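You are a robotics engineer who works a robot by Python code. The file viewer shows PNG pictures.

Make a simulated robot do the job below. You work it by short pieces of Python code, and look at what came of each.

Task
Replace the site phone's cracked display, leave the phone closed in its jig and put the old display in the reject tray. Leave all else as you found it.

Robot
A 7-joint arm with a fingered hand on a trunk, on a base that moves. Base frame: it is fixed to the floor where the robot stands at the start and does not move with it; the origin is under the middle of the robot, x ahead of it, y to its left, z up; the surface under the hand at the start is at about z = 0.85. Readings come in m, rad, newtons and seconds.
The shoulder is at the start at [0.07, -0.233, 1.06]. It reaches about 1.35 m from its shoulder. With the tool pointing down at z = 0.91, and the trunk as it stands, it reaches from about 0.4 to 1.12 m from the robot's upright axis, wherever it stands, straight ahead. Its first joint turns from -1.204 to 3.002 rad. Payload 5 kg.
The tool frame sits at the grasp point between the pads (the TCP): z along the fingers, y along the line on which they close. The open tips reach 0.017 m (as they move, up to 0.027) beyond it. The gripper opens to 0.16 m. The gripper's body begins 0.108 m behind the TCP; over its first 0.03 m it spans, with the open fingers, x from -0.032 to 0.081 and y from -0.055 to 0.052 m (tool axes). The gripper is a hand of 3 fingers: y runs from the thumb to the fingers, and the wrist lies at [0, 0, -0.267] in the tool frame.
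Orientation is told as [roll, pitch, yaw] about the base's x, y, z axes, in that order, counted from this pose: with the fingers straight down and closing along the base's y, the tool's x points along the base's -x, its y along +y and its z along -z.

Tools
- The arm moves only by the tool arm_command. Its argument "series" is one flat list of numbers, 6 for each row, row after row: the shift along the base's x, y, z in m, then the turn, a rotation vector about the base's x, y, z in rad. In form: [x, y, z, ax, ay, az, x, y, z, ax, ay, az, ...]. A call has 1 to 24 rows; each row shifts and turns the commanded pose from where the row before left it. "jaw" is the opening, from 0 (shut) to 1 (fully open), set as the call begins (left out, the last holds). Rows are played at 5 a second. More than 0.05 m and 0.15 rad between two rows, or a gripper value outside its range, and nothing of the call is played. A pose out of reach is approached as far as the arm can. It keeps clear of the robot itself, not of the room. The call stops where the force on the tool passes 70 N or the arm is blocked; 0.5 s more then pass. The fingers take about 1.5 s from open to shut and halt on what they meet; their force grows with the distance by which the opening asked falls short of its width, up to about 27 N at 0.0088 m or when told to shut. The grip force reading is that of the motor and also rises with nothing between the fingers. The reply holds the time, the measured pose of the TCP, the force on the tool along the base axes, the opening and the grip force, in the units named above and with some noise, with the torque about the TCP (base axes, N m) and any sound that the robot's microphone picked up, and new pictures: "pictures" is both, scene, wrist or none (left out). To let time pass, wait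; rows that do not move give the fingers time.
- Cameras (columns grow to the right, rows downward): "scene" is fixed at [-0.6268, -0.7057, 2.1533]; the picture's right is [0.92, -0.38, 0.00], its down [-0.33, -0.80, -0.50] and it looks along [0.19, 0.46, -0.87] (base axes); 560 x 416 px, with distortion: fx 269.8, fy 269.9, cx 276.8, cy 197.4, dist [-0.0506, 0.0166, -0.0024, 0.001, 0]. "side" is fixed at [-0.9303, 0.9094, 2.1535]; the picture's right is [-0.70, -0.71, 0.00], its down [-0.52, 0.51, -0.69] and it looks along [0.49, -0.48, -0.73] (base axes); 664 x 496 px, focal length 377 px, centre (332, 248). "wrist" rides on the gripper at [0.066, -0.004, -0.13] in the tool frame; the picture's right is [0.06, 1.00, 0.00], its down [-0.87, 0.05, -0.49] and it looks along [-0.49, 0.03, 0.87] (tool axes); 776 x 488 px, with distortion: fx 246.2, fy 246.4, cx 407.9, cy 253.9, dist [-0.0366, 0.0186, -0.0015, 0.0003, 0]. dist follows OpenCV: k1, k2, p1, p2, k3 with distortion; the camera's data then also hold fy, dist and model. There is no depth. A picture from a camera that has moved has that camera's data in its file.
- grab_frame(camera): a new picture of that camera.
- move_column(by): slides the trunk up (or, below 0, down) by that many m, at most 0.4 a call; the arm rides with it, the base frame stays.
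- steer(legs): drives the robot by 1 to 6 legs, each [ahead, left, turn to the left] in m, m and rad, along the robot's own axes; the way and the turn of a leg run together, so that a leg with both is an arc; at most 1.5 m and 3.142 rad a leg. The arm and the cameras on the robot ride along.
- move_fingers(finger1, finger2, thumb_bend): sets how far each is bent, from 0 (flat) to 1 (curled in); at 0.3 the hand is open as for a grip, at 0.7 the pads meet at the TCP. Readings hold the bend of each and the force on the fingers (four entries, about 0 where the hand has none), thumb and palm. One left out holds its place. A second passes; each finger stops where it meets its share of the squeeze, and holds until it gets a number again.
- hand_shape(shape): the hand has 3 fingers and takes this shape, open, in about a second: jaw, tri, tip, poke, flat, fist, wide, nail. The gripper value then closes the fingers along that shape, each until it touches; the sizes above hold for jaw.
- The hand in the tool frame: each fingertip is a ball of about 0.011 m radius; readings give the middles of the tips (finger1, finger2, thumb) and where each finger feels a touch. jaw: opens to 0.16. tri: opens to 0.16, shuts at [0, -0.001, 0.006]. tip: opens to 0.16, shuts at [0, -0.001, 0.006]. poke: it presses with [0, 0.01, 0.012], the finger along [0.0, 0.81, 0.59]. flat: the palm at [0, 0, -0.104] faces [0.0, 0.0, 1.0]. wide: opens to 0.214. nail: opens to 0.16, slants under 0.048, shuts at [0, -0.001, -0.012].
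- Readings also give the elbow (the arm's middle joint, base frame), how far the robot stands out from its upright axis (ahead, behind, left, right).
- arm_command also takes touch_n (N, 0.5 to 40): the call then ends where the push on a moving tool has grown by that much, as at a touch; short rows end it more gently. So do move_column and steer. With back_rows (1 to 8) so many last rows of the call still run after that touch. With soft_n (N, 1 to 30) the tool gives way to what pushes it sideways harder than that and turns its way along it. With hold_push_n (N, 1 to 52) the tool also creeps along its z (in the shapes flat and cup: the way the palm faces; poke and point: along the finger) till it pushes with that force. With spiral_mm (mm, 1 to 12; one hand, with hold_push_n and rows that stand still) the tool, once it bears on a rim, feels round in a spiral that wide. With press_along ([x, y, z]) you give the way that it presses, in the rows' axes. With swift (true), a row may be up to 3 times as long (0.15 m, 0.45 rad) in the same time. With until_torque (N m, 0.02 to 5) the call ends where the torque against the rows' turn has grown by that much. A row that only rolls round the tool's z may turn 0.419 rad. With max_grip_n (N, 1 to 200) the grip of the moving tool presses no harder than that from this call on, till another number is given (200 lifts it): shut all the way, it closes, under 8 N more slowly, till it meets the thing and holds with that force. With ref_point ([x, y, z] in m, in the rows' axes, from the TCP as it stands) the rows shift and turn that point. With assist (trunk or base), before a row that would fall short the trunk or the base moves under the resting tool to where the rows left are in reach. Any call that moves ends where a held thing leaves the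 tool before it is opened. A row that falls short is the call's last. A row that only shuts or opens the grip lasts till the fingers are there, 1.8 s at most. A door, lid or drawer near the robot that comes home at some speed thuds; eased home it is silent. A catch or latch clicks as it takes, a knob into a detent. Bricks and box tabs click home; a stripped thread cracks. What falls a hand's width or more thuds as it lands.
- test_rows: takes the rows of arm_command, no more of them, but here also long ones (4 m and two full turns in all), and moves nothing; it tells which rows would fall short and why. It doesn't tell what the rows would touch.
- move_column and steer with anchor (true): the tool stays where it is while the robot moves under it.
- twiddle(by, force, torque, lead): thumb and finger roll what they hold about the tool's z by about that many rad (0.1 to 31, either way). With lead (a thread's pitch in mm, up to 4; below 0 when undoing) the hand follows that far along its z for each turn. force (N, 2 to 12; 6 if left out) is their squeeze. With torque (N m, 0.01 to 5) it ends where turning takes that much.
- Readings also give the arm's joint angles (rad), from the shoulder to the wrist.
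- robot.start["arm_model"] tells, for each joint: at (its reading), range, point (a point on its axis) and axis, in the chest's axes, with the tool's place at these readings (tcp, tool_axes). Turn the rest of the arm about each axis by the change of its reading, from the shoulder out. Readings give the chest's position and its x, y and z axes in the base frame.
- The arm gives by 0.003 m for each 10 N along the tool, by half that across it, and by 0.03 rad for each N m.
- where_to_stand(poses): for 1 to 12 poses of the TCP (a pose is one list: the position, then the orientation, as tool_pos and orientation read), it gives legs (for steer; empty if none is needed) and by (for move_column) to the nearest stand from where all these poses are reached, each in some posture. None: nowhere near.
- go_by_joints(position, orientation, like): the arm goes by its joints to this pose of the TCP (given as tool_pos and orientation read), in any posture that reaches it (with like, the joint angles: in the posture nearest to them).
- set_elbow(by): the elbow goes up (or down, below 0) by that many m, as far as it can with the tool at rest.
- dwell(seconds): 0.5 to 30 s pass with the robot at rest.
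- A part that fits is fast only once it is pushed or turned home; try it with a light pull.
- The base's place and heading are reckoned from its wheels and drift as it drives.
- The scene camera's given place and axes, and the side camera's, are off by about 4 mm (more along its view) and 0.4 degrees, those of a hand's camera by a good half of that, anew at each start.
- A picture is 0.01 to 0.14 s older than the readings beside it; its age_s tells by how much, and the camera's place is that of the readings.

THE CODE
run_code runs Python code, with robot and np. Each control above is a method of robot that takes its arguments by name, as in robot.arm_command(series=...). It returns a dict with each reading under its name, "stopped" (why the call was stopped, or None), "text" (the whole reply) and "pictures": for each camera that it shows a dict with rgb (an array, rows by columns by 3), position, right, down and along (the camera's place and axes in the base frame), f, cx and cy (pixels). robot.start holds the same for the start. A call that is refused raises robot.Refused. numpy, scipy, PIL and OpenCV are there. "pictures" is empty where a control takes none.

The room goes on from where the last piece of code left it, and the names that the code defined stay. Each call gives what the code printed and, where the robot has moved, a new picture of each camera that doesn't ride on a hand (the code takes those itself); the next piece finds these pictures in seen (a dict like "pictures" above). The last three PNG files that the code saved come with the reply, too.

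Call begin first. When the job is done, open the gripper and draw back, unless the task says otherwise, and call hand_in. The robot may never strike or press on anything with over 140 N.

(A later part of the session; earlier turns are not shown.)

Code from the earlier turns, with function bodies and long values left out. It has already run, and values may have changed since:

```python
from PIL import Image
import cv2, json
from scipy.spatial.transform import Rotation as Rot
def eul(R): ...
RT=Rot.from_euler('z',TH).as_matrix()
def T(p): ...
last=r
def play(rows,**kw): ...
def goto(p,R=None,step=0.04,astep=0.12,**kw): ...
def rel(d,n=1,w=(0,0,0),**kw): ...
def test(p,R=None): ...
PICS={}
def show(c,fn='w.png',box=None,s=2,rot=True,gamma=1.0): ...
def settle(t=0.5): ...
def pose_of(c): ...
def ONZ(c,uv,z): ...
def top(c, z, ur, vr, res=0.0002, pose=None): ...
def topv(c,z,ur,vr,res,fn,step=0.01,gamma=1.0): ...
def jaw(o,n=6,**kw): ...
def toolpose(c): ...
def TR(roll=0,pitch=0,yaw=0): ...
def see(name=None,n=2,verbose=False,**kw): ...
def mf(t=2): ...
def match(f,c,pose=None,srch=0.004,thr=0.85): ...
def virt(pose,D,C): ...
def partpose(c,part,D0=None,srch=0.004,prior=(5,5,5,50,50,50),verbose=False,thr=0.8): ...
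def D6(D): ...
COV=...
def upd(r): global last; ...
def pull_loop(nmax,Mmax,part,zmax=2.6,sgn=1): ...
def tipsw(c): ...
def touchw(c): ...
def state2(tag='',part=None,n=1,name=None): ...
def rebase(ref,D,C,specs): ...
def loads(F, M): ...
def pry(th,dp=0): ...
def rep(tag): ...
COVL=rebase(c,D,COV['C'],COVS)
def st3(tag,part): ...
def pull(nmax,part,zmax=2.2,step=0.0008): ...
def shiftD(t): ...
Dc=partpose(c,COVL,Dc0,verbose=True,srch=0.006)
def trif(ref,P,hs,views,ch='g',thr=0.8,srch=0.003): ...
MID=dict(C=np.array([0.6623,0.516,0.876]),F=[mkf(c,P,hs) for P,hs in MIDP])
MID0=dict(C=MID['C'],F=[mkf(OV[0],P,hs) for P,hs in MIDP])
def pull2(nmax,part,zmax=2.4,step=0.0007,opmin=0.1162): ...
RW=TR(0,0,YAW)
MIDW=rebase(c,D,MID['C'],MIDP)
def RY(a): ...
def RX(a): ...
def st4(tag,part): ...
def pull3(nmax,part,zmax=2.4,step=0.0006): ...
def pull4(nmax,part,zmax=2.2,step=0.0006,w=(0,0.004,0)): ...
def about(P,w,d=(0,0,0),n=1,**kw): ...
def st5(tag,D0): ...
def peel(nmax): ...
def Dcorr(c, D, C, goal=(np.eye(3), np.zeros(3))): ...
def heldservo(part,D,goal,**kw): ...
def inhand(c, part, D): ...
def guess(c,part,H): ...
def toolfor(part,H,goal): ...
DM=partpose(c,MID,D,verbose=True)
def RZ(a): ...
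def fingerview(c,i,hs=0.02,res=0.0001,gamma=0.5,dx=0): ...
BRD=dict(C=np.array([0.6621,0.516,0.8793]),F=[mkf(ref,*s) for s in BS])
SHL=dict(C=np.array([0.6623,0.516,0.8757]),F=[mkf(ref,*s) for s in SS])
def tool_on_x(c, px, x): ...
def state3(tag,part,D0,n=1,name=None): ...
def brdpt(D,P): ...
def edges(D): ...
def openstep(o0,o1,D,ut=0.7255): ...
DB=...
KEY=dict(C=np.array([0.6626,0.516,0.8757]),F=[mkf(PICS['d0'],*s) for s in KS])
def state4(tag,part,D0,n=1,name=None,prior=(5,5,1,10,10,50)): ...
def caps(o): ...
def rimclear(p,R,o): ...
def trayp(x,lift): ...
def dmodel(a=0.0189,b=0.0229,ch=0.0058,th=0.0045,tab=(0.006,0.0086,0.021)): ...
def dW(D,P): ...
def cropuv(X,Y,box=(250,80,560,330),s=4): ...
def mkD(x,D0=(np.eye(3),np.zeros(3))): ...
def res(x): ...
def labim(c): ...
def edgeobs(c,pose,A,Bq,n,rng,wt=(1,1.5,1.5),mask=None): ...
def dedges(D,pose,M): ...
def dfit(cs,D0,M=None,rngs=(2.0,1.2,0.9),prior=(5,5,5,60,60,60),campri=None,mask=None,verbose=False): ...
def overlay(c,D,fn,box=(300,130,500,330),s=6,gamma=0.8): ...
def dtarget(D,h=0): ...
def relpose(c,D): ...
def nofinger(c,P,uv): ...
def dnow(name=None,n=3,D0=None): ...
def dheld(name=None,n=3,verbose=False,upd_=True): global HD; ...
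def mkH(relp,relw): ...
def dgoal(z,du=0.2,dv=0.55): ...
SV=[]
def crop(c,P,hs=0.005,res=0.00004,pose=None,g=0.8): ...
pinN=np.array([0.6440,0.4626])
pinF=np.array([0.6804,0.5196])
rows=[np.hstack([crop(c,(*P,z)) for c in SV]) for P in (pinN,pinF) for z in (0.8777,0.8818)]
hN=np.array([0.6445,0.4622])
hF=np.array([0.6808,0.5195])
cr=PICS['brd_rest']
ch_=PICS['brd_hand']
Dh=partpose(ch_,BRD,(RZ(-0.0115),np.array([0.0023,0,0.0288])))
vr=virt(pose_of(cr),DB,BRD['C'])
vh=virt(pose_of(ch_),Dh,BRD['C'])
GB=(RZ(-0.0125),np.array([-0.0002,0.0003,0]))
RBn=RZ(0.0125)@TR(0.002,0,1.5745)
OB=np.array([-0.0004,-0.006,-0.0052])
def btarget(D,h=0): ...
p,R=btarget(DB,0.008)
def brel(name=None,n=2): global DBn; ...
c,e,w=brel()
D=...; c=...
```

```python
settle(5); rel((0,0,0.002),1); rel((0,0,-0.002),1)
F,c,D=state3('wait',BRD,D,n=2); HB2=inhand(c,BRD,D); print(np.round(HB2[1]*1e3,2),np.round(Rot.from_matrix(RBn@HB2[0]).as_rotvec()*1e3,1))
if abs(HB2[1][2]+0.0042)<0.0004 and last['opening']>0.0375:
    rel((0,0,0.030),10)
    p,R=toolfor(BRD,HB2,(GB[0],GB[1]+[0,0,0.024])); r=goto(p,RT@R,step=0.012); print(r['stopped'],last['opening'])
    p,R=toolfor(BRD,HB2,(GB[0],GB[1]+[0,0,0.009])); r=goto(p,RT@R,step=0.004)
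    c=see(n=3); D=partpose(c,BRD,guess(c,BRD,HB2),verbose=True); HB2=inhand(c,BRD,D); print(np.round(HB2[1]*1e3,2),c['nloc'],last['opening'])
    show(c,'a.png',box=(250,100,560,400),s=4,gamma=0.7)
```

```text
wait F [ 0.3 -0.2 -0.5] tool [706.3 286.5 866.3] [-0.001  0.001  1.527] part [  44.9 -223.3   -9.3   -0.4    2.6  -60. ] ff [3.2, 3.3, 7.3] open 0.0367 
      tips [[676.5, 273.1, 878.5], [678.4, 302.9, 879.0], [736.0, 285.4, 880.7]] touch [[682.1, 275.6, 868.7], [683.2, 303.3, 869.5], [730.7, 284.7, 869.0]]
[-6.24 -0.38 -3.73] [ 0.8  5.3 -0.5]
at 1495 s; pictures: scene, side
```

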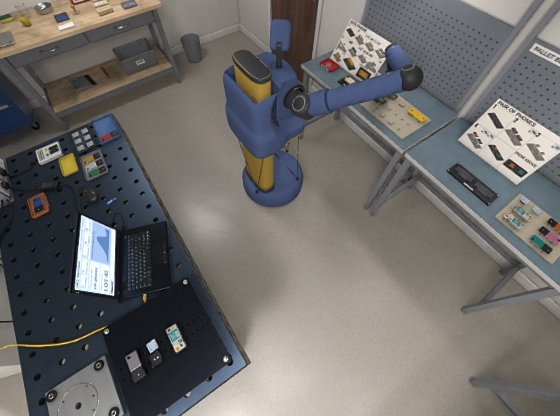

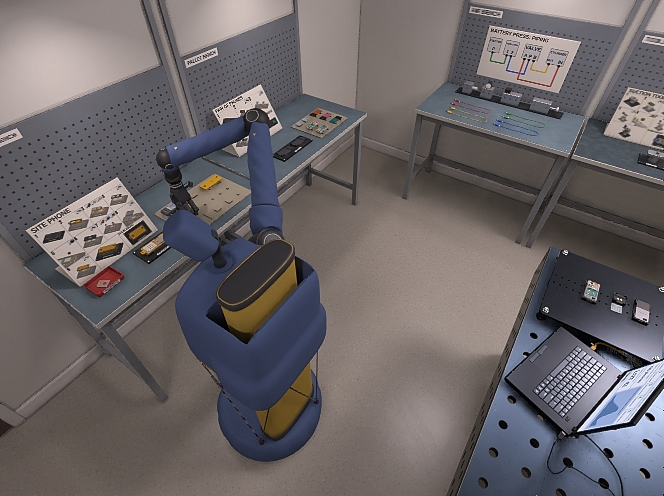

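```python
for i in range(4):
    settle(3); rel((0,0,0.002),1); rel((0,0,-0.002),1)
    F,c,D=state3('wait',BRD,D,n=2); HB2=inhand(c,BRD,D); print('      inhand',np.round(HB2[1]*1e3,2),np.round(Rot.from_matrix(RBn@HB2[0]).as_rotvec()*1e3,1),last['grasp_force'])
```

```text
wait F [ 0.2  0.1 -0.3] tool [705.1 287.  866.5] [-0.     0.002  1.528] part [  44.  -222.8   -8.9   -0.4   -2.8  -60.3] ff [2.8, 3.3, 5.5] open 0.0364 
      tips [[675.3, 273.6, 878.8], [677.2, 303.3, 879.2], [734.3, 285.6, 881.6]] touch [[681.4, 275.9, 869.7], [683.1, 303.4, 868.8], [728.8, 284.9, 870.8]]
      inhand [-6.22 -0.71 -3.93] [ 2.1 -0.4 -1.5] 4.9
wait F [ 0.   0.1 -0.6] tool [706.  286.2 866.3] [-0.001  0.002  1.528] part [  44.9 -223.6   -9.    -0.7   -3.7  -60.9] ff [2.9, 3.2, 5.4] open 0.0364 
      tips [[676.2, 272.8, 878.5], [678.1, 302.5, 879.0], [735.2, 284.8, 881.5]] touch [[681.8, 275.2, 869.3], [684.0, 302.0, 869.2], [729.8, 283.9, 870.7]]
      inhand [-6.21 -0.71 -3.95] [ 1.6 -0.5 -1.6] 4.8
wait F [ 0.3 -0.2  0.3] tool [706.1 286.1 866.3] [-0.001  0.003  1.528] part [  45.  -223.7   -9.    -1.4   -4.4  -60.9] ff [2.9, 3.1, 5.5] open 0.0364 
      tips [[676.3, 272.7, 878.5], [678.2, 302.5, 878.9], [735.2, 284.7, 881.4]] touch [[682.0, 274.8, 868.6], [684.4, 301.8, 869.0], [729.8, 284.1, 870.1]]
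      inhand [-6.21 -0.71 -3.99] [ 1.2 -1.1 -1.6] 5.0
wait F [-0.2  0.1 -0.4] tool [705.6 286.6 866.5] [-0.001  0.003  1.528] part [  44.5 -223.1   -9.    -0.2   -4.1  -60.3] ff [1.7, 3.2, 5.4] open 0.0364 
      tips [[675.8, 273.2, 878.7], [677.7, 303.0, 879.1], [734.8, 285.2, 881.6]] touch [[681.2, 270.7, 870.0], [684.0, 302.6, 869.5], [729.4, 285.9, 870.7]]
      inhand [-6.23 -0.72 -3.89] [ 2.5 -1.  -1.4] 5.1
at 1516 s; pictures: scene, side
```

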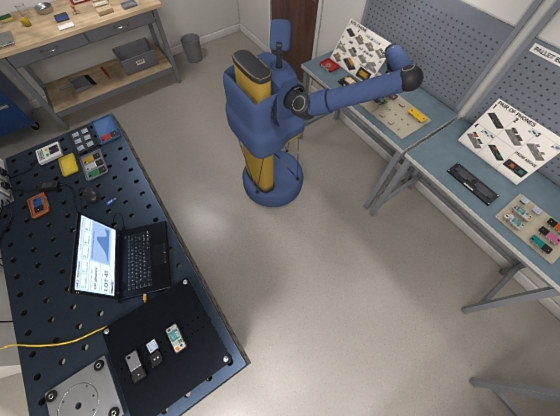

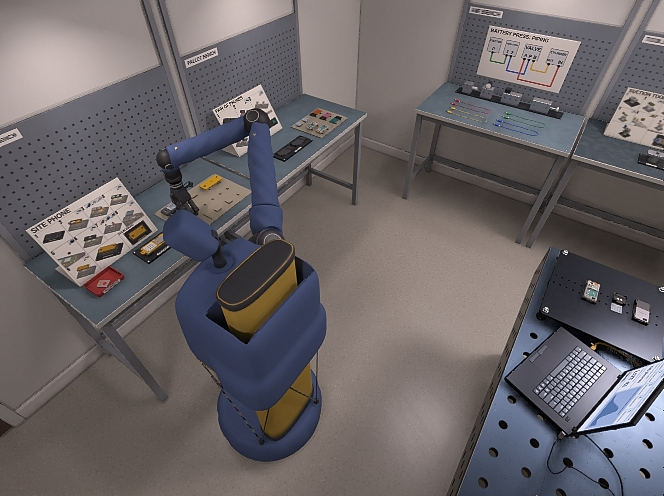

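```python
rel((-0.004,0,0.020),10)
p,R=toolfor(BRD,HB2,(GB[0],GB[1]+[0,0,0.011])); r=goto(p,RT@R,step=0.010); print(r['stopped'],last['opening'])
c=see(n=3); D=partpose(c,BRD,guess(c,BRD,HB2),verbose=True); HB2=inhand(c,BRD,D); print(np.round(HB2[1]*1e3,2),c['nloc'],last['opening'])
c,D=heldservo(BRD,D,(GB[0],GB[1]+[0,0,0.0058]),tol=(0.3,0.3,0.5),atol=(7,8,4),it=14)
c=see('brd_over',n=5); D=partpose(c,BRD,D,verbose=True); HB2=inhand(c,BRD,D)
vp=virt(pose_of(c),D,BRD['C'])
show(c,'a.png',box=(250,100,560,400),s=4,gamma=0.7)
Image.fromarray(np.hstack([crop(c,(0.6448,0.4620,0.8793),pose=vp),crop(c,(0.6811,0.5194,0.8793),pose=vp),crop(c,(0.6438,0.4624,0.8818)),crop(c,(0.6810,0.5196,0.8818))])).save('b.png')
```

```text
None 0.0363
  part [  1.33   0.21  11.51  -4.98   2.8  -10.67] feat [0, 1, 2, 3, 4, 6, 7, 8, 9, 10, 11, 12, 13, 15, 16, 17, 18, 19, 20, 21] err [0.06 0.04 0.25 0.08 0.09 0.04 0.27 0.49 0.07 0.04 0.1  0.43 0.14 0.05 0.36 0.13 0.06 0.05 0.03 0.16] sd [0.02 0.05 0.11 1.79 2.85 0.46]
[-6.21 -0.75 -4.05] 5 0.0363
  it 0 err mm [-1.56  0.24 -5.7 ] mrad [ 4.8 -2.4 -1.9] n 5 F [-0.5  0.1 -0.7]
  it 1 err mm [-0.55  0.11 -0.23] mrad [ 5.6 -4.8 -2.1] n 5 F [-0.5  1.1 -1. ]
  it 2 err mm [-0.5   0.16 -0.22] mrad [ 5.6 -3.6 -1.7] n 5 F [-0.7  0.2 -0.2]
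  it 3 err mm [ 0.15 -0.03  0.18] mrad [ 4.2 -3.2 -2. ] n 5 F [ 0.7  0.3 -0.7]
  part [ -0.34   0.33   5.62  -4.91   3.92 -10.59] feat [0, 1, 2, 3, 4, 6, 7, 8, 9, 10, 11, 12, 13, 15, 16, 17, 18, 19, 20, 21] err [0.04 0.03 0.24 0.13 0.07 0.02 0.28 0.44 0.06 0.06 0.05 0.41 0.19 0.04 0.19 0.12 0.05 0.02 0.06 0.15] sd [0.02 0.05 0.11 1.76 2.84 0.45]
at 1527 s; pictures: scene, side, a.png, b.png
```

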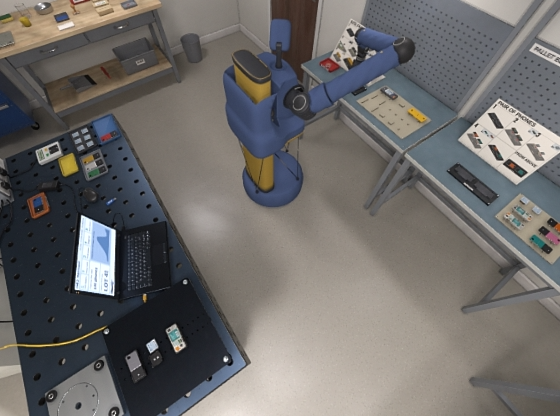

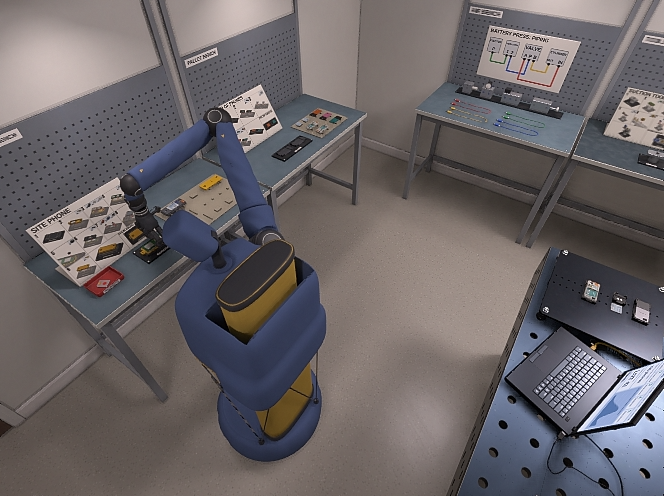

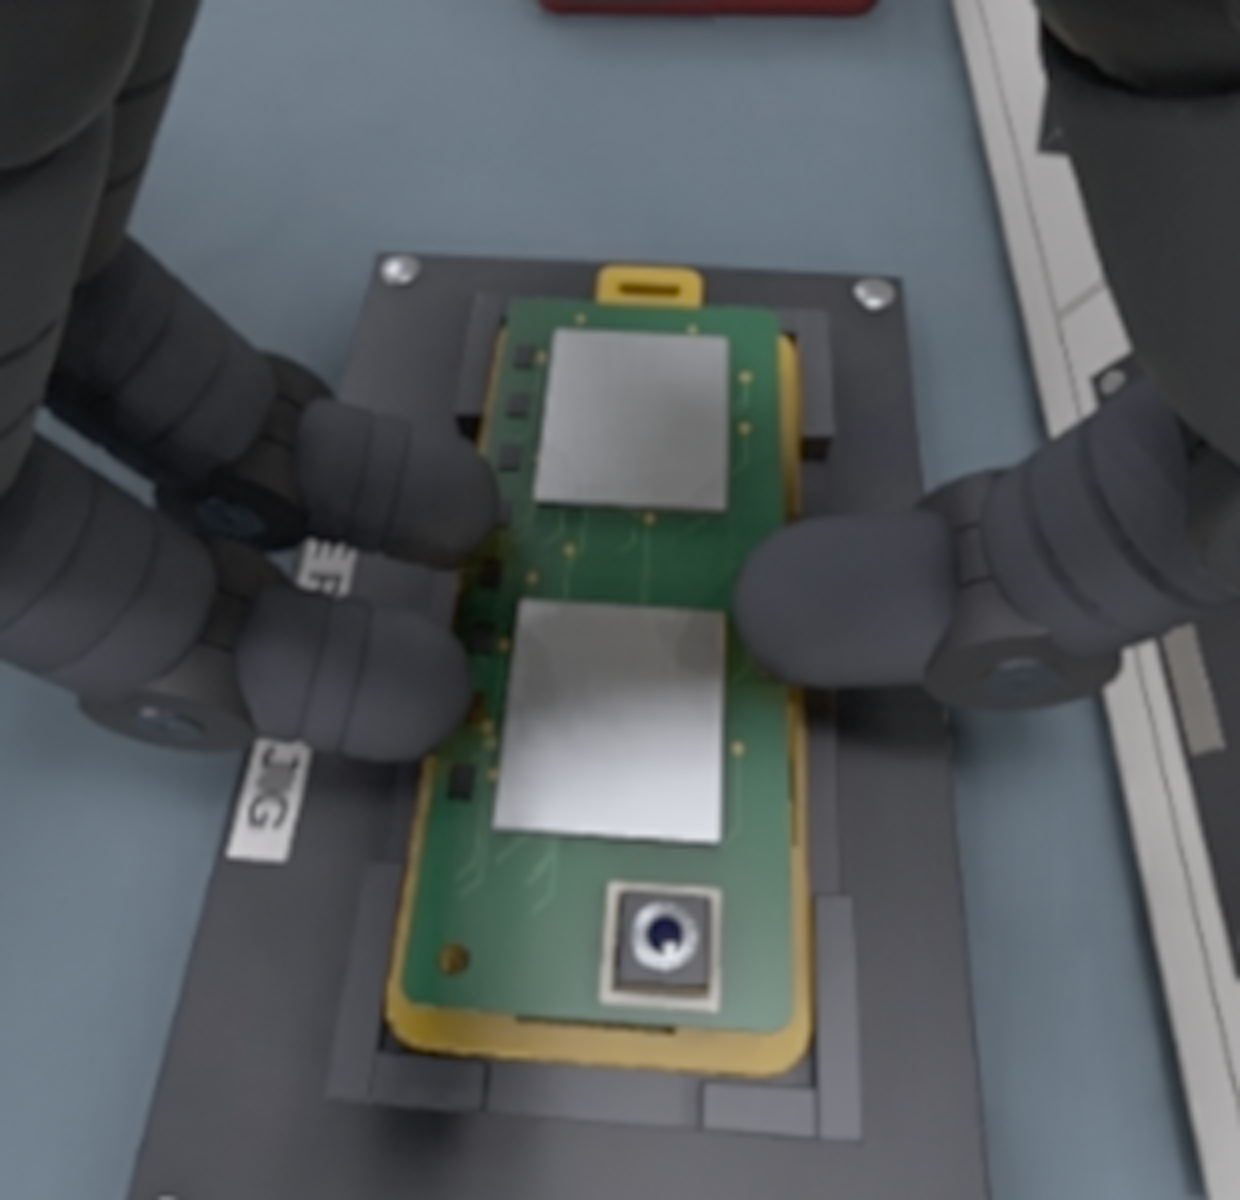

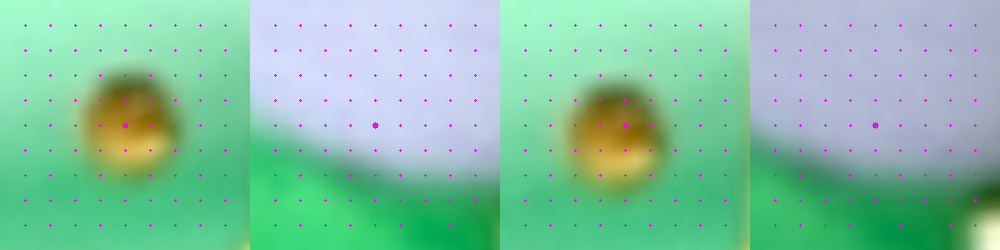

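```python
F0=mf(2); print(F0)
for i in range(18):
    F=mf(0.7)-F0; c=see(n=2); D=partpose(c,BRD,D); g=D6(D); print(i,'F',np.round(F,1),'board',np.round(g,2),last['finger forces'][:2],last['finger forces'][4],last['opening'])
    e=np.array([-0.2-g[0],0.3-g[1]])*1e-3
    if F[2]>1.0 and g[2]<0.7: break
    if F[2]>1.0: rel((e[0]*0.8,e[1]*0.8,0.0005 if F[2]>2 else 0.0),1)
    else: rel((e[0]*0.5,e[1]*0.5,-0.0008),1)
show(c,'a.png',box=(250,100,560,400),s=4,gamma=0.7)
```

```text
[-0.1471 -0.0212 -0.33  ]
0 F [ 0.2 -0.  -0.2] board [ -0.35   0.34   5.61  -4.86   2.79 -10.48] [1.9, 3.0] 5.5 0.0363
1 F [ 0.3 -0.1  0.2] board [ -0.34   0.34   5.63  -5.04   3.5  -10.6 ] [1.8, 3.1] 5.4 0.0363
2 F [ 0.2 -0.3 -0.1] board [ -1.03   0.61   4.17  -4.93   3.27 -10.4 ] [1.8, 3.0] 5.4 0.0363
3 F [-0.1  0.2  0.2] board [ -0.26  -0.05   3.44  -5.82   5.64 -10.3 ] [1.7, 3.1] 5.5 0.0363
4 F [ 0.1 -0.   0. ] board [ -0.14  -0.37   3.    -5.88   5.06 -10.39] [1.8, 3.0] 5.6 0.0364
5 F [ 0.1 -0.1  0. ] board [  0.3    0.18   2.02  -5.51   5.44 -10.76] [1.5, 3.0] 6.3 0.0363
6 F [-0.1  0.2  0.4] board [ -0.41   0.4    1.57  -6.23   4.86 -10.45] [1.5, 2.9] 6.4 0.0363
7 F [0.  0.2 0.6] board [ -0.26  -0.01   0.38  -4.41   1.97 -11.34] [2.1, 2.9] 6.7 0.0363
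8 F [0.1 0.1 0.3] board [ -0.22  -0.01   0.41  -4.93   3.26 -11.41] [2.7, 2.7] 7.4 0.0363
9 F [ 0.  -1.3  2.6] board [ -0.23   0.69   0.09  -0.46   3.79 -12.74] [3.4, 3.1] 8.6 0.0362
at 1547 s; pictures: scene, side, a.png
```

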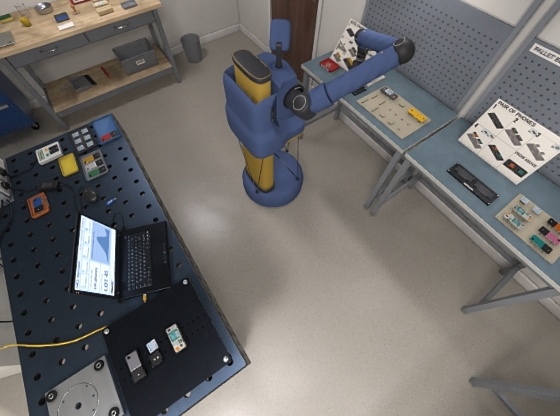

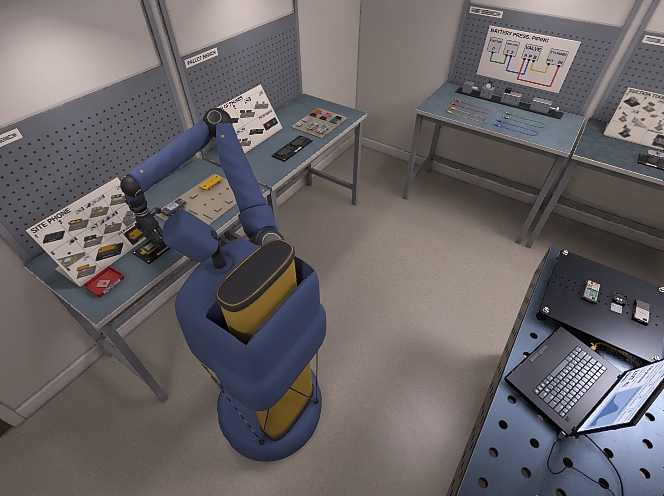

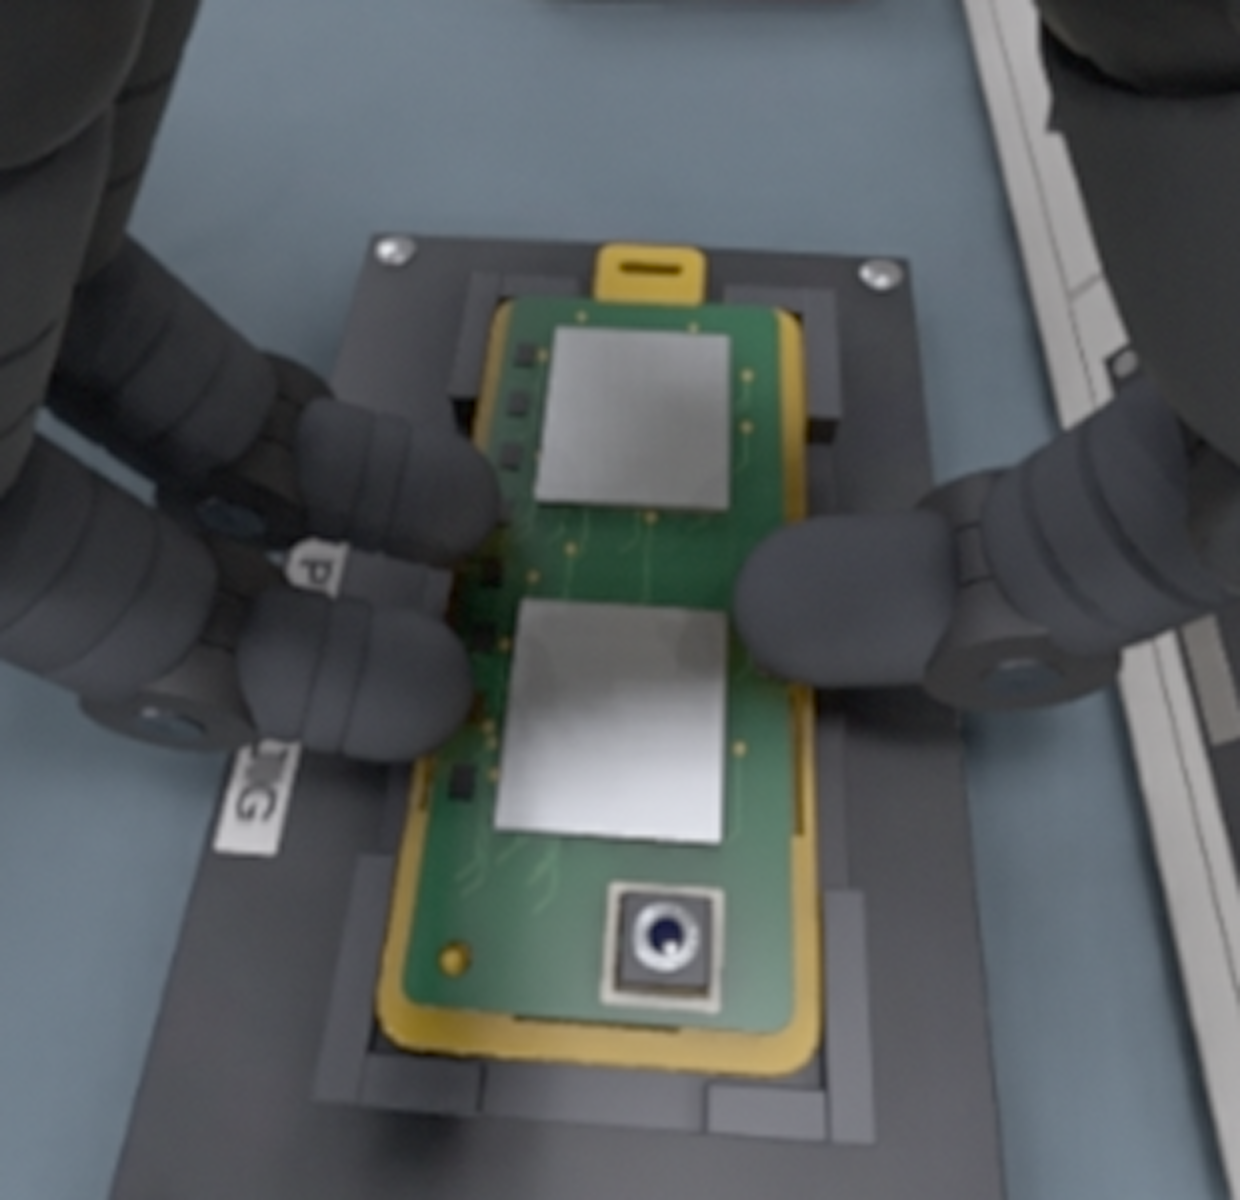

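```python
for o in (0.041,0.045,0.0485):
    jaw(o,5); F,c,D=state3('o%.0f'%(o*1e3),BRD,D); edges(D)
if max(last['finger forces'])<3 and tipsw(c)[2][0]-brdpt(D,(0.6865,0.51,0.8793))[0]*1e3>9:
    rel((0.0005,0,0.003),3); F,c,D=state3('up',BRD,D)
    if abs(D[1][2])<0.0005:
        rel((0,0,0.018),3); F,c,D=state3('clear',BRD,D,n=5,name='brd_back')
        print('shell',np.round(D6(partpose(c,SHL,prior=(2,2,0.1,1,1,20))),2))
        topv(c,0.879,(0.62,0.71),(0.44,0.60),0.00015,'b.png',gamma=0.8)
```

```text
o41 F [0.9 0.2 0.9] tool [661.1 510.8 874.7] [0.005 0.006 1.578] part [ -0.5   0.7  -0.1   2.6   5.  -15.6] ff [0.0, 0.0, 1.4] open 0.0416 
      tips [[630.3, 495.4, 888.3], [630.3, 525.9, 887.4], [693.5, 510.8, 888.3]] touch [None, None, [686.1, 511.3, 879.7]]
      near [637.  495.1 879.3] [637.2 525.1 879.4] far [685.9 510.3 879.1]
o45 F [ 0.1  0.2 -0.3] tool [660.9 510.8 874.3] [0.005 0.007 1.578] part [ -0.6   0.7  -0.1   1.4   1.2 -15.6] ff [0.0, 0.0, 0.0] open 0.0437 
      tips [[628.4, 496.5, 887.1], [627.3, 524.8, 887.9], [696.0, 511.3, 888.4]] touch []
      near [637.  495.1 879.2] [637.2 525.1 879.3] far [685.8 510.3 879.2]
o48 F [ 0.1 -0.2  0.2] tool [660.9 510.8 874.3] [0.004 0.007 1.578] part [ -0.6   0.7  -0.1   1.4   3.4 -15.7] ff [0.0, 0.0, 0.3] open 0.0486 
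      tips [[626.1, 495.5, 886.4], [625.5, 525.2, 887.1], [696.6, 512.3, 888.5]] touch []
      near [637.  495.1 879.3] [637.2 525.1 879.3] far [685.8 510.3 879.1]
up F [0. 0. 0.] tool [662.4 510.  877.2] [0.005 0.007 1.578] part [ -0.5   0.7   0.    0.3   5.7 -15. ] ff [0.0, 0.1, 0.0] open 0.0486 
      tips [[627.7, 494.8, 889.2], [627.0, 524.5, 889.9], [698.1, 511.6, 891.3]] touch []
clear F [ 0.1 -0.   0.1] tool [661.4 510.7 894.9] [0.005 0.007 1.578] part [ -0.5   0.6   0.1  -2.1   2.9 -15.7] ff [0.1, 0.1, 0.0] open 0.0486 
      tips [[626.7, 495.4, 907.0], [626.1, 525.1, 907.7], [697.2, 512.2, 909.0]] touch []
shell [-0.3   0.17 -0.01  0.18 -0.    0.42]
at 1558 s; pictures: scene, side, b.png
```

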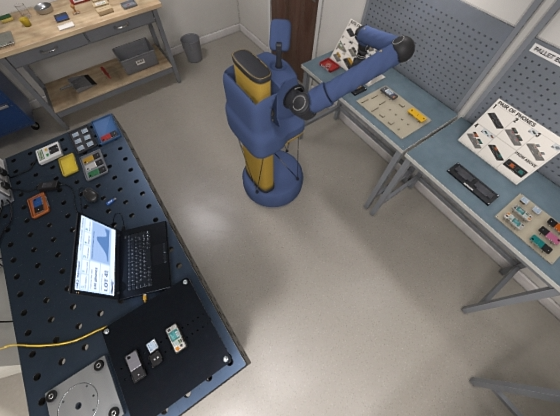

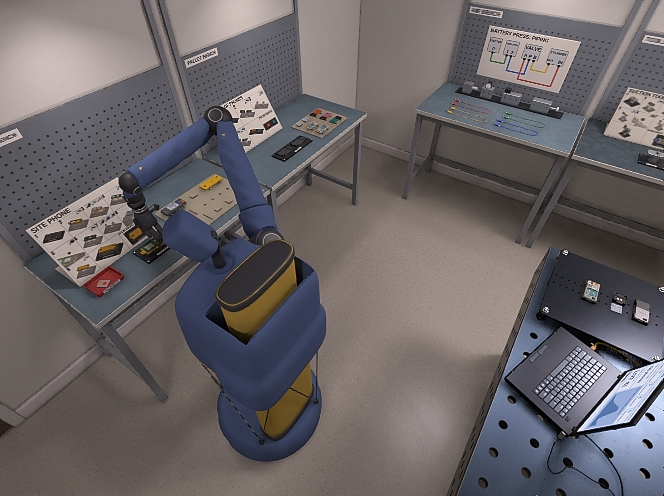

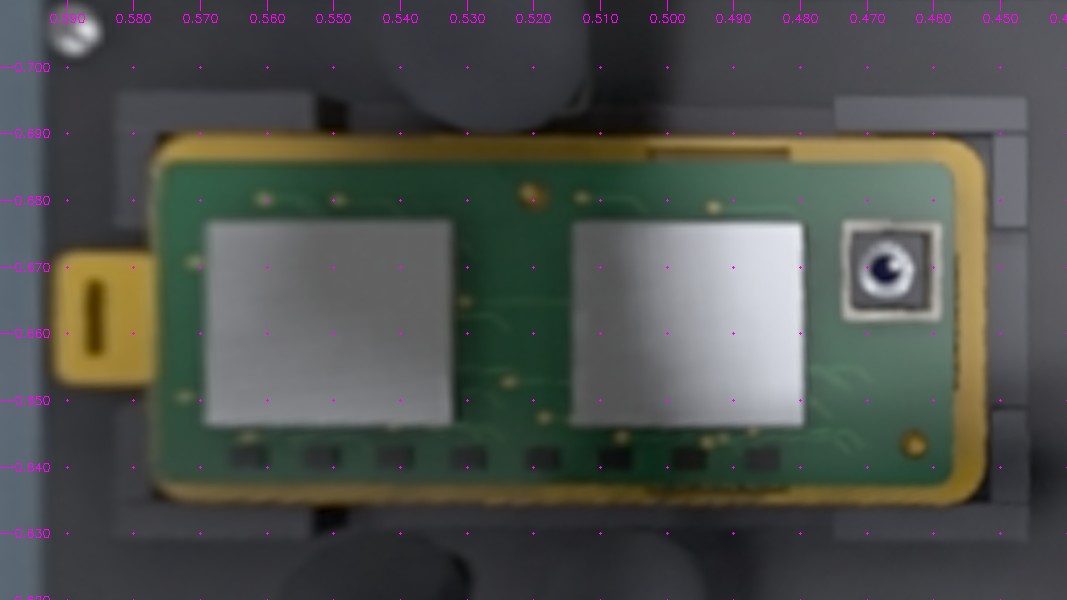

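```python
for nm,M in (('MID0',MID0),('MID',MID),('MIDW',MIDW),('COV',COV),('COVL',COVL)):
    rf=M['F'][0]['ref']; Rt,p_=toolpose(rf); nmref=[k for k,v in PICS.items() if v['rgb'] is rf['rgb']]
    print(nm,nmref,len(M['F']),np.round(M['C'],4),'tool',np.round(p_,4),np.round(eul(Rt),3))
    out=[]
    for f in SHL['F']:
        m=match(f,rf,srch=0.002,thr=0.75)
        out.append(None if m is None else np.round((ONZ(rf,m[0],f['P'][2])-f['P'])[:2]*1e3,2).tolist())
    print('    shell features',out)
rf=PICS['brd_back']; print('now',[None if (m:=match(f,rf,srch=0.002,thr=0.75)) is None else np.round((ONZ(rf,m[0],f['P'][2])-f['P'])[:2]*1e3,2).tolist() for f in SHL['F']])
for k in ('mid_hand','mid_down'):
    c=PICS[k]; Rt,p_=toolpose(c); print(k,np.round(p_,4),np.round(eul(Rt),3),c['last']['opening'],c['last']['finger forces'],c['last']['fingertips'],c['last'].get('touch'))
print(np.round(D6(DM),2),np.round(D6(Dc),2))
rf=MIDW['F'][0]['ref']
topv(rf,0.8835,(0.62,0.71),(0.44,0.60),0.00015,'a.png',gamma=0.6)
topv(PICS['brd_back'],0.8756,(0.62,0.71),(0.44,0.60),0.00015,'b.png',gamma=0.7)
show(PICS['midw_g'],'c.png',box=(250,100,560,400),s=4,gamma=0.6)
```

```text
MID0 ['o0'] 10 [0.6623 0.516  0.876 ] tool [0.6911 0.5142 0.9218] [ 0.003  0.001 -0.001]
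    shell features [[-0.14, -0.33], [-0.1, -0.67], [-0.27, -0.93], None, None]
MID ['mid_open'] 10 [0.6623 0.516  0.876 ] tool [0.6624 0.5157 0.8912] [0.022 0.003 0.004]
    shell features [None, [-0.9, -1.3], None, None, None]
MIDW ['midw_open'] 10 [0.6623 0.516  0.876 ] tool [0.6625 0.5156 0.8858] [-0.001  0.001  1.571]
    shell features [None, [-0.36, -0.01], [0.26, -0.18], None, None]
COV ['cov_open'] 8 [0.6623 0.516  0.884 ] tool [0.6622 0.516  0.8929] [0.005 0.    1.577]
    shell features [None, None, None, None, None]
COVL ['len3'] 8 [0.6623 0.516  0.884 ] tool [0.6622 0.5157 0.8913] [0.    0.006 0.002]
    shell features [None, None, None, None, None]
now [[-0.32, 0.2], [-0.43, 0.18], [-0.24, 0.18], [-0.6, 0.32], [-0.24, 0.13]]
mid_hand [0.6618 0.5149 0.9446] [0.065 0.01  0.014] 0.1194 [11.7, 13.0, 0.0, 0.0, 24.5, 0.1] [[0.0156, 0.0703, 0.0066], [-0.0146, 0.0703, 0.0068], [0.0008, -0.0723, 0.0058]] [[0.0147, 0.0621, 0.0087], [-0.0152, 0.0611, 0.0077], [0.0002, -0.0638, 0.0056]]
mid_down [0.8044 0.2911 0.8818] [0.067 0.008 0.009] 0.1193 [11.7, 12.9, 0.1, 0.1, 24.1, 0.0] [[0.0156, 0.0703, 0.0066], [-0.0146, 0.0703, 0.0068], [0.0008, -0.0723, 0.0058]] [[0.0154, 0.0615, 0.0081], [-0.0153, 0.0625, 0.008], [0.0013, -0.0633, 0.0055]]
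[ 143.   -224.35   -9.32   -5.06   -9.7     1.59] [ 139.87 -484.68  -19.65   -3.08    1.31   -5.32]
at 1558 s; pictures: a.png, b.png, c.png
```

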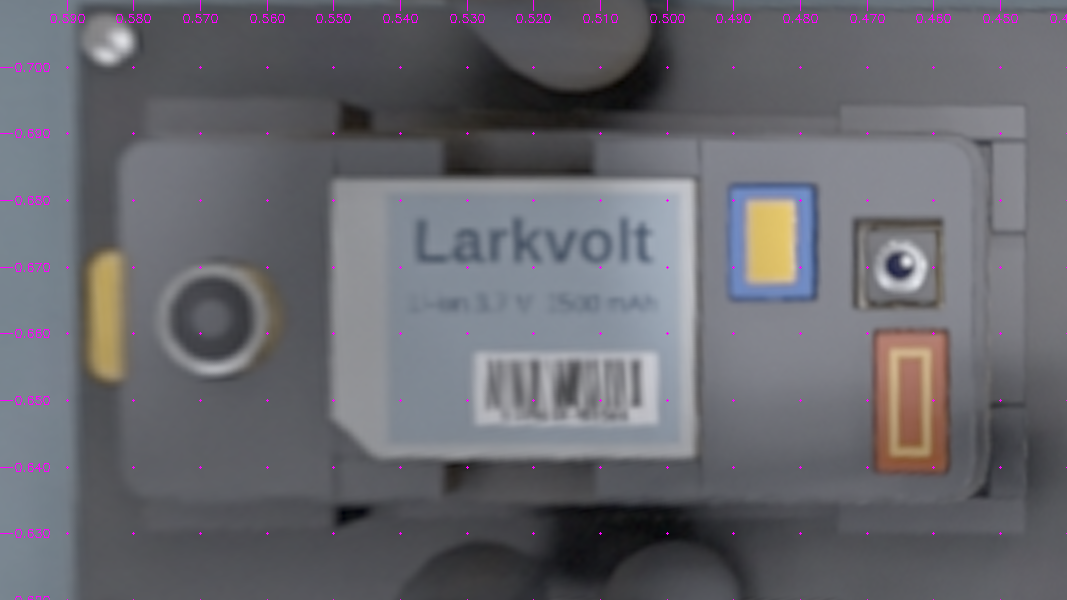

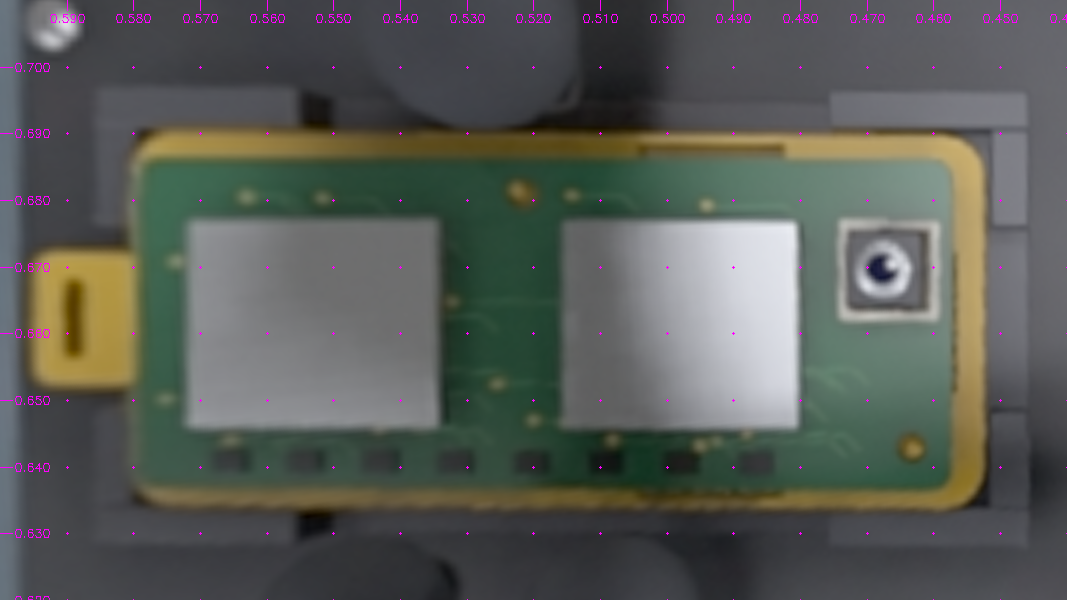

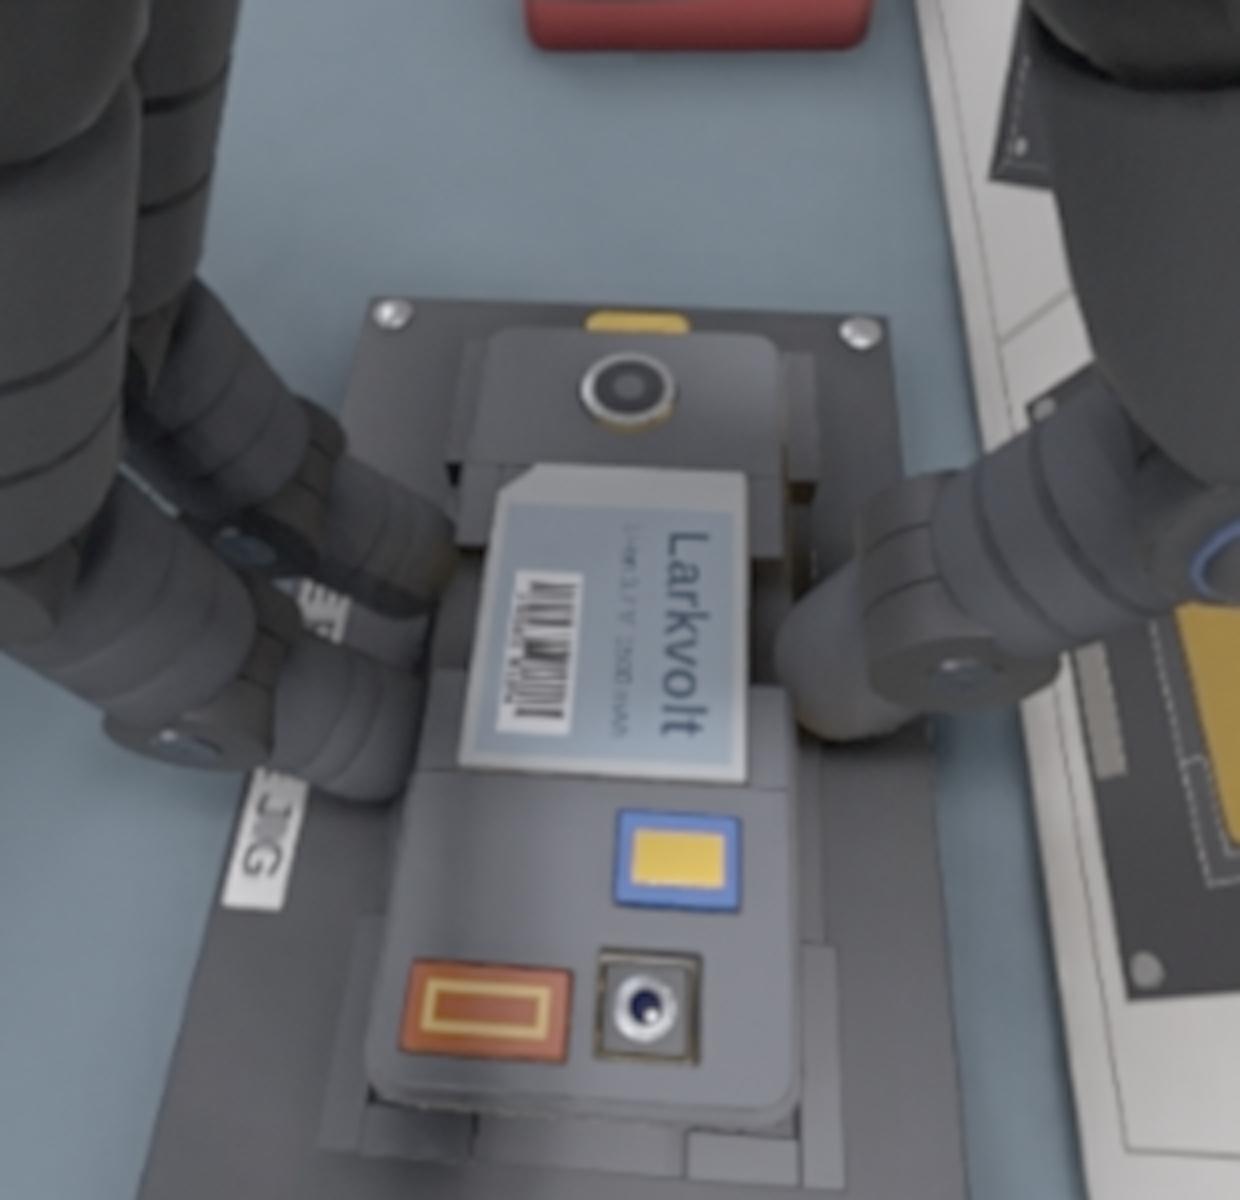

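```python
goto((0.662,0.50,0.94),RT@RW)
upd(robot.hand_shape(shape='jaw')); jaw(0.070,8)
RMn=RY(0.012)@RZ(-0.003)@RW; OM=np.array([0.0002,-0.0005,0.0098])
def ptarget(part,D,O,Rn,h=0):
    Dz=RZ(D6(D)[5]*1e-3); return part['C']+D[1]+Dz@O+[0,0,h], Dz@Rn
def prel(part,D0,O,Rn,name=None,n=2):
    c=see(name,n=n); D=partpose(c,part,D0,srch=0.004,prior=(5,5,5,10,10,50)); Rt,p_=toolpose(c); p,R=ptarget(part,D,O,Rn); e=p-p_; w=Rot.from_matrix(R@Rt.T).as_rotvec()
    print('part',np.round(D6(D),1),'err',np.round(e*1e3,2),np.round(w*1e3,1),last['finger forces'],np.round(T(last['contact_force']),1)); return c,D,e,w
goto((0.70,0.33,0.95),RT@RW)
p,R=ptarget(MIDW,DM,OM,RMn,0.05); print(p,test(p,RT@R)); goto(p,RT@R)
p,R=ptarget(MIDW,DM,OM,RMn,0.022); goto(p,RT@R,step=0.01)
c,D,e,w=prel(MIDW,DM,OM,RMn); rel(e*[1,1,0.85],6,w*0.8)
for i in range(8):
    c,D,e,w=prel(MIDW,D,OM,RMn)
    if (np.abs(e)<[0.0005,0.0009,0.0005]).all() and (np.abs(w)<0.008).all(): break
    rel(e*0.65,1,w*0.5*(np.abs(w)>0.006))
partpose(c,MIDW,D,verbose=True)
show(c,'a.png',box=(250,100,560,400),s=4,gamma=0.7)
```

```text
[0.8055 0.2912 0.9265] every row is in reach
fingertips at the last pose, as now bent (base frame): [[0.691, 0.423, 0.922], [0.685, 0.452, 0.922], [0.779, 0.456, 0.922]]
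part [ 142.6 -226.2   -8.1   -4.    -0.8    1.9] err [ -0.74  -0.04 -22.91] [4.6 2.8 6.9] [0.0, 0.0, 0.1, 0.1, 0.0, 0.0] [0.5 0.1 0.2]
part [ 142.5 -225.6   -9.    -3.4   -0.4    2.2] err [ 0.52  0.31 -4.19] [ 4.3  1.  -1.6] [0.1, 0.0, 0.1, 0.0, 0.0, 0.0] [ 0.8  0.4 -0.5]
part [ 142.8 -225.7   -9.    -2.3    0.1    1.6] err [-0.27 -1.27 -1.44] [ 3.7  1.2 -1.6] [0.0, 0.0, 0.1, 0.0, 0.0, 0.0] [0.9 0.8 0.1]
part [ 142.3 -225.7   -8.9   -2.     1.9    1.7] err [ 0.02  0.11 -0.57] [ 3.6  1.3 -1.1] [0.0, 0.0, 0.0, 0.1, 0.0, 0.1] [0.6 0.6 0.2]
part [ 142.3 -225.7   -8.9   -1.9    2.5    1.7] err [ 0.02  0.09 -0.54] [ 3.6  1.4 -1.1] [0.0, 0.0, 0.1, 0.0, 0.1, 0.0] [0.6 0.3 0.9]
part [ 142.  -225.1   -7.5   -0.7   -0.4    2.3] err [ 0.72 -0.07  0.12] [ 2.3  0.7 -1.2] [0.0, 0.1, 0.0, 0.1, 0.0, 0.0] [ 0.9 -0.1 -0.1]
part [ 141.4 -225.4   -7.8   -1.7    0.2    3. ] err [-0.66  0.04  0.39] [ 2.9  0.2 -1.4] [0.0, 0.0, 0.0, 0.1, 0.0, 0.1] [ 0.8 -0.7 -0.7]
part [ 141.5 -225.5   -7.8   -2.1    0.9    3.2] err [-0.68  0.06  0.34] [ 2.8  0.3 -1.2] [0.1, 0.1, 0.0, 0.0, 0.1, 0.1] [-0.4 -0.   0.2]
part [ 142.6 -224.8   -8.1   -0.6    0.6    2.4] err [-0.05 -0.07 -0.04] [ 2.7  0.4 -1. ] [0.0, 0.0, 0.0, 0.0, 0.1, 0.0] [ 0.6 -0.4 -0.1]
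  part [ 142.64 -224.77   -8.1    -0.41    0.51    2.37] feat [0, 1, 2, 3, 4, 6, 7, 8, 9] err [0.02 0.04 0.1  0.01 0.09 0.04 0.01 0.02 0.22] sd [0.07 0.08 0.14 3.08 4.87 0.81]
at 1578 s; pictures: scene, side, a.png
```

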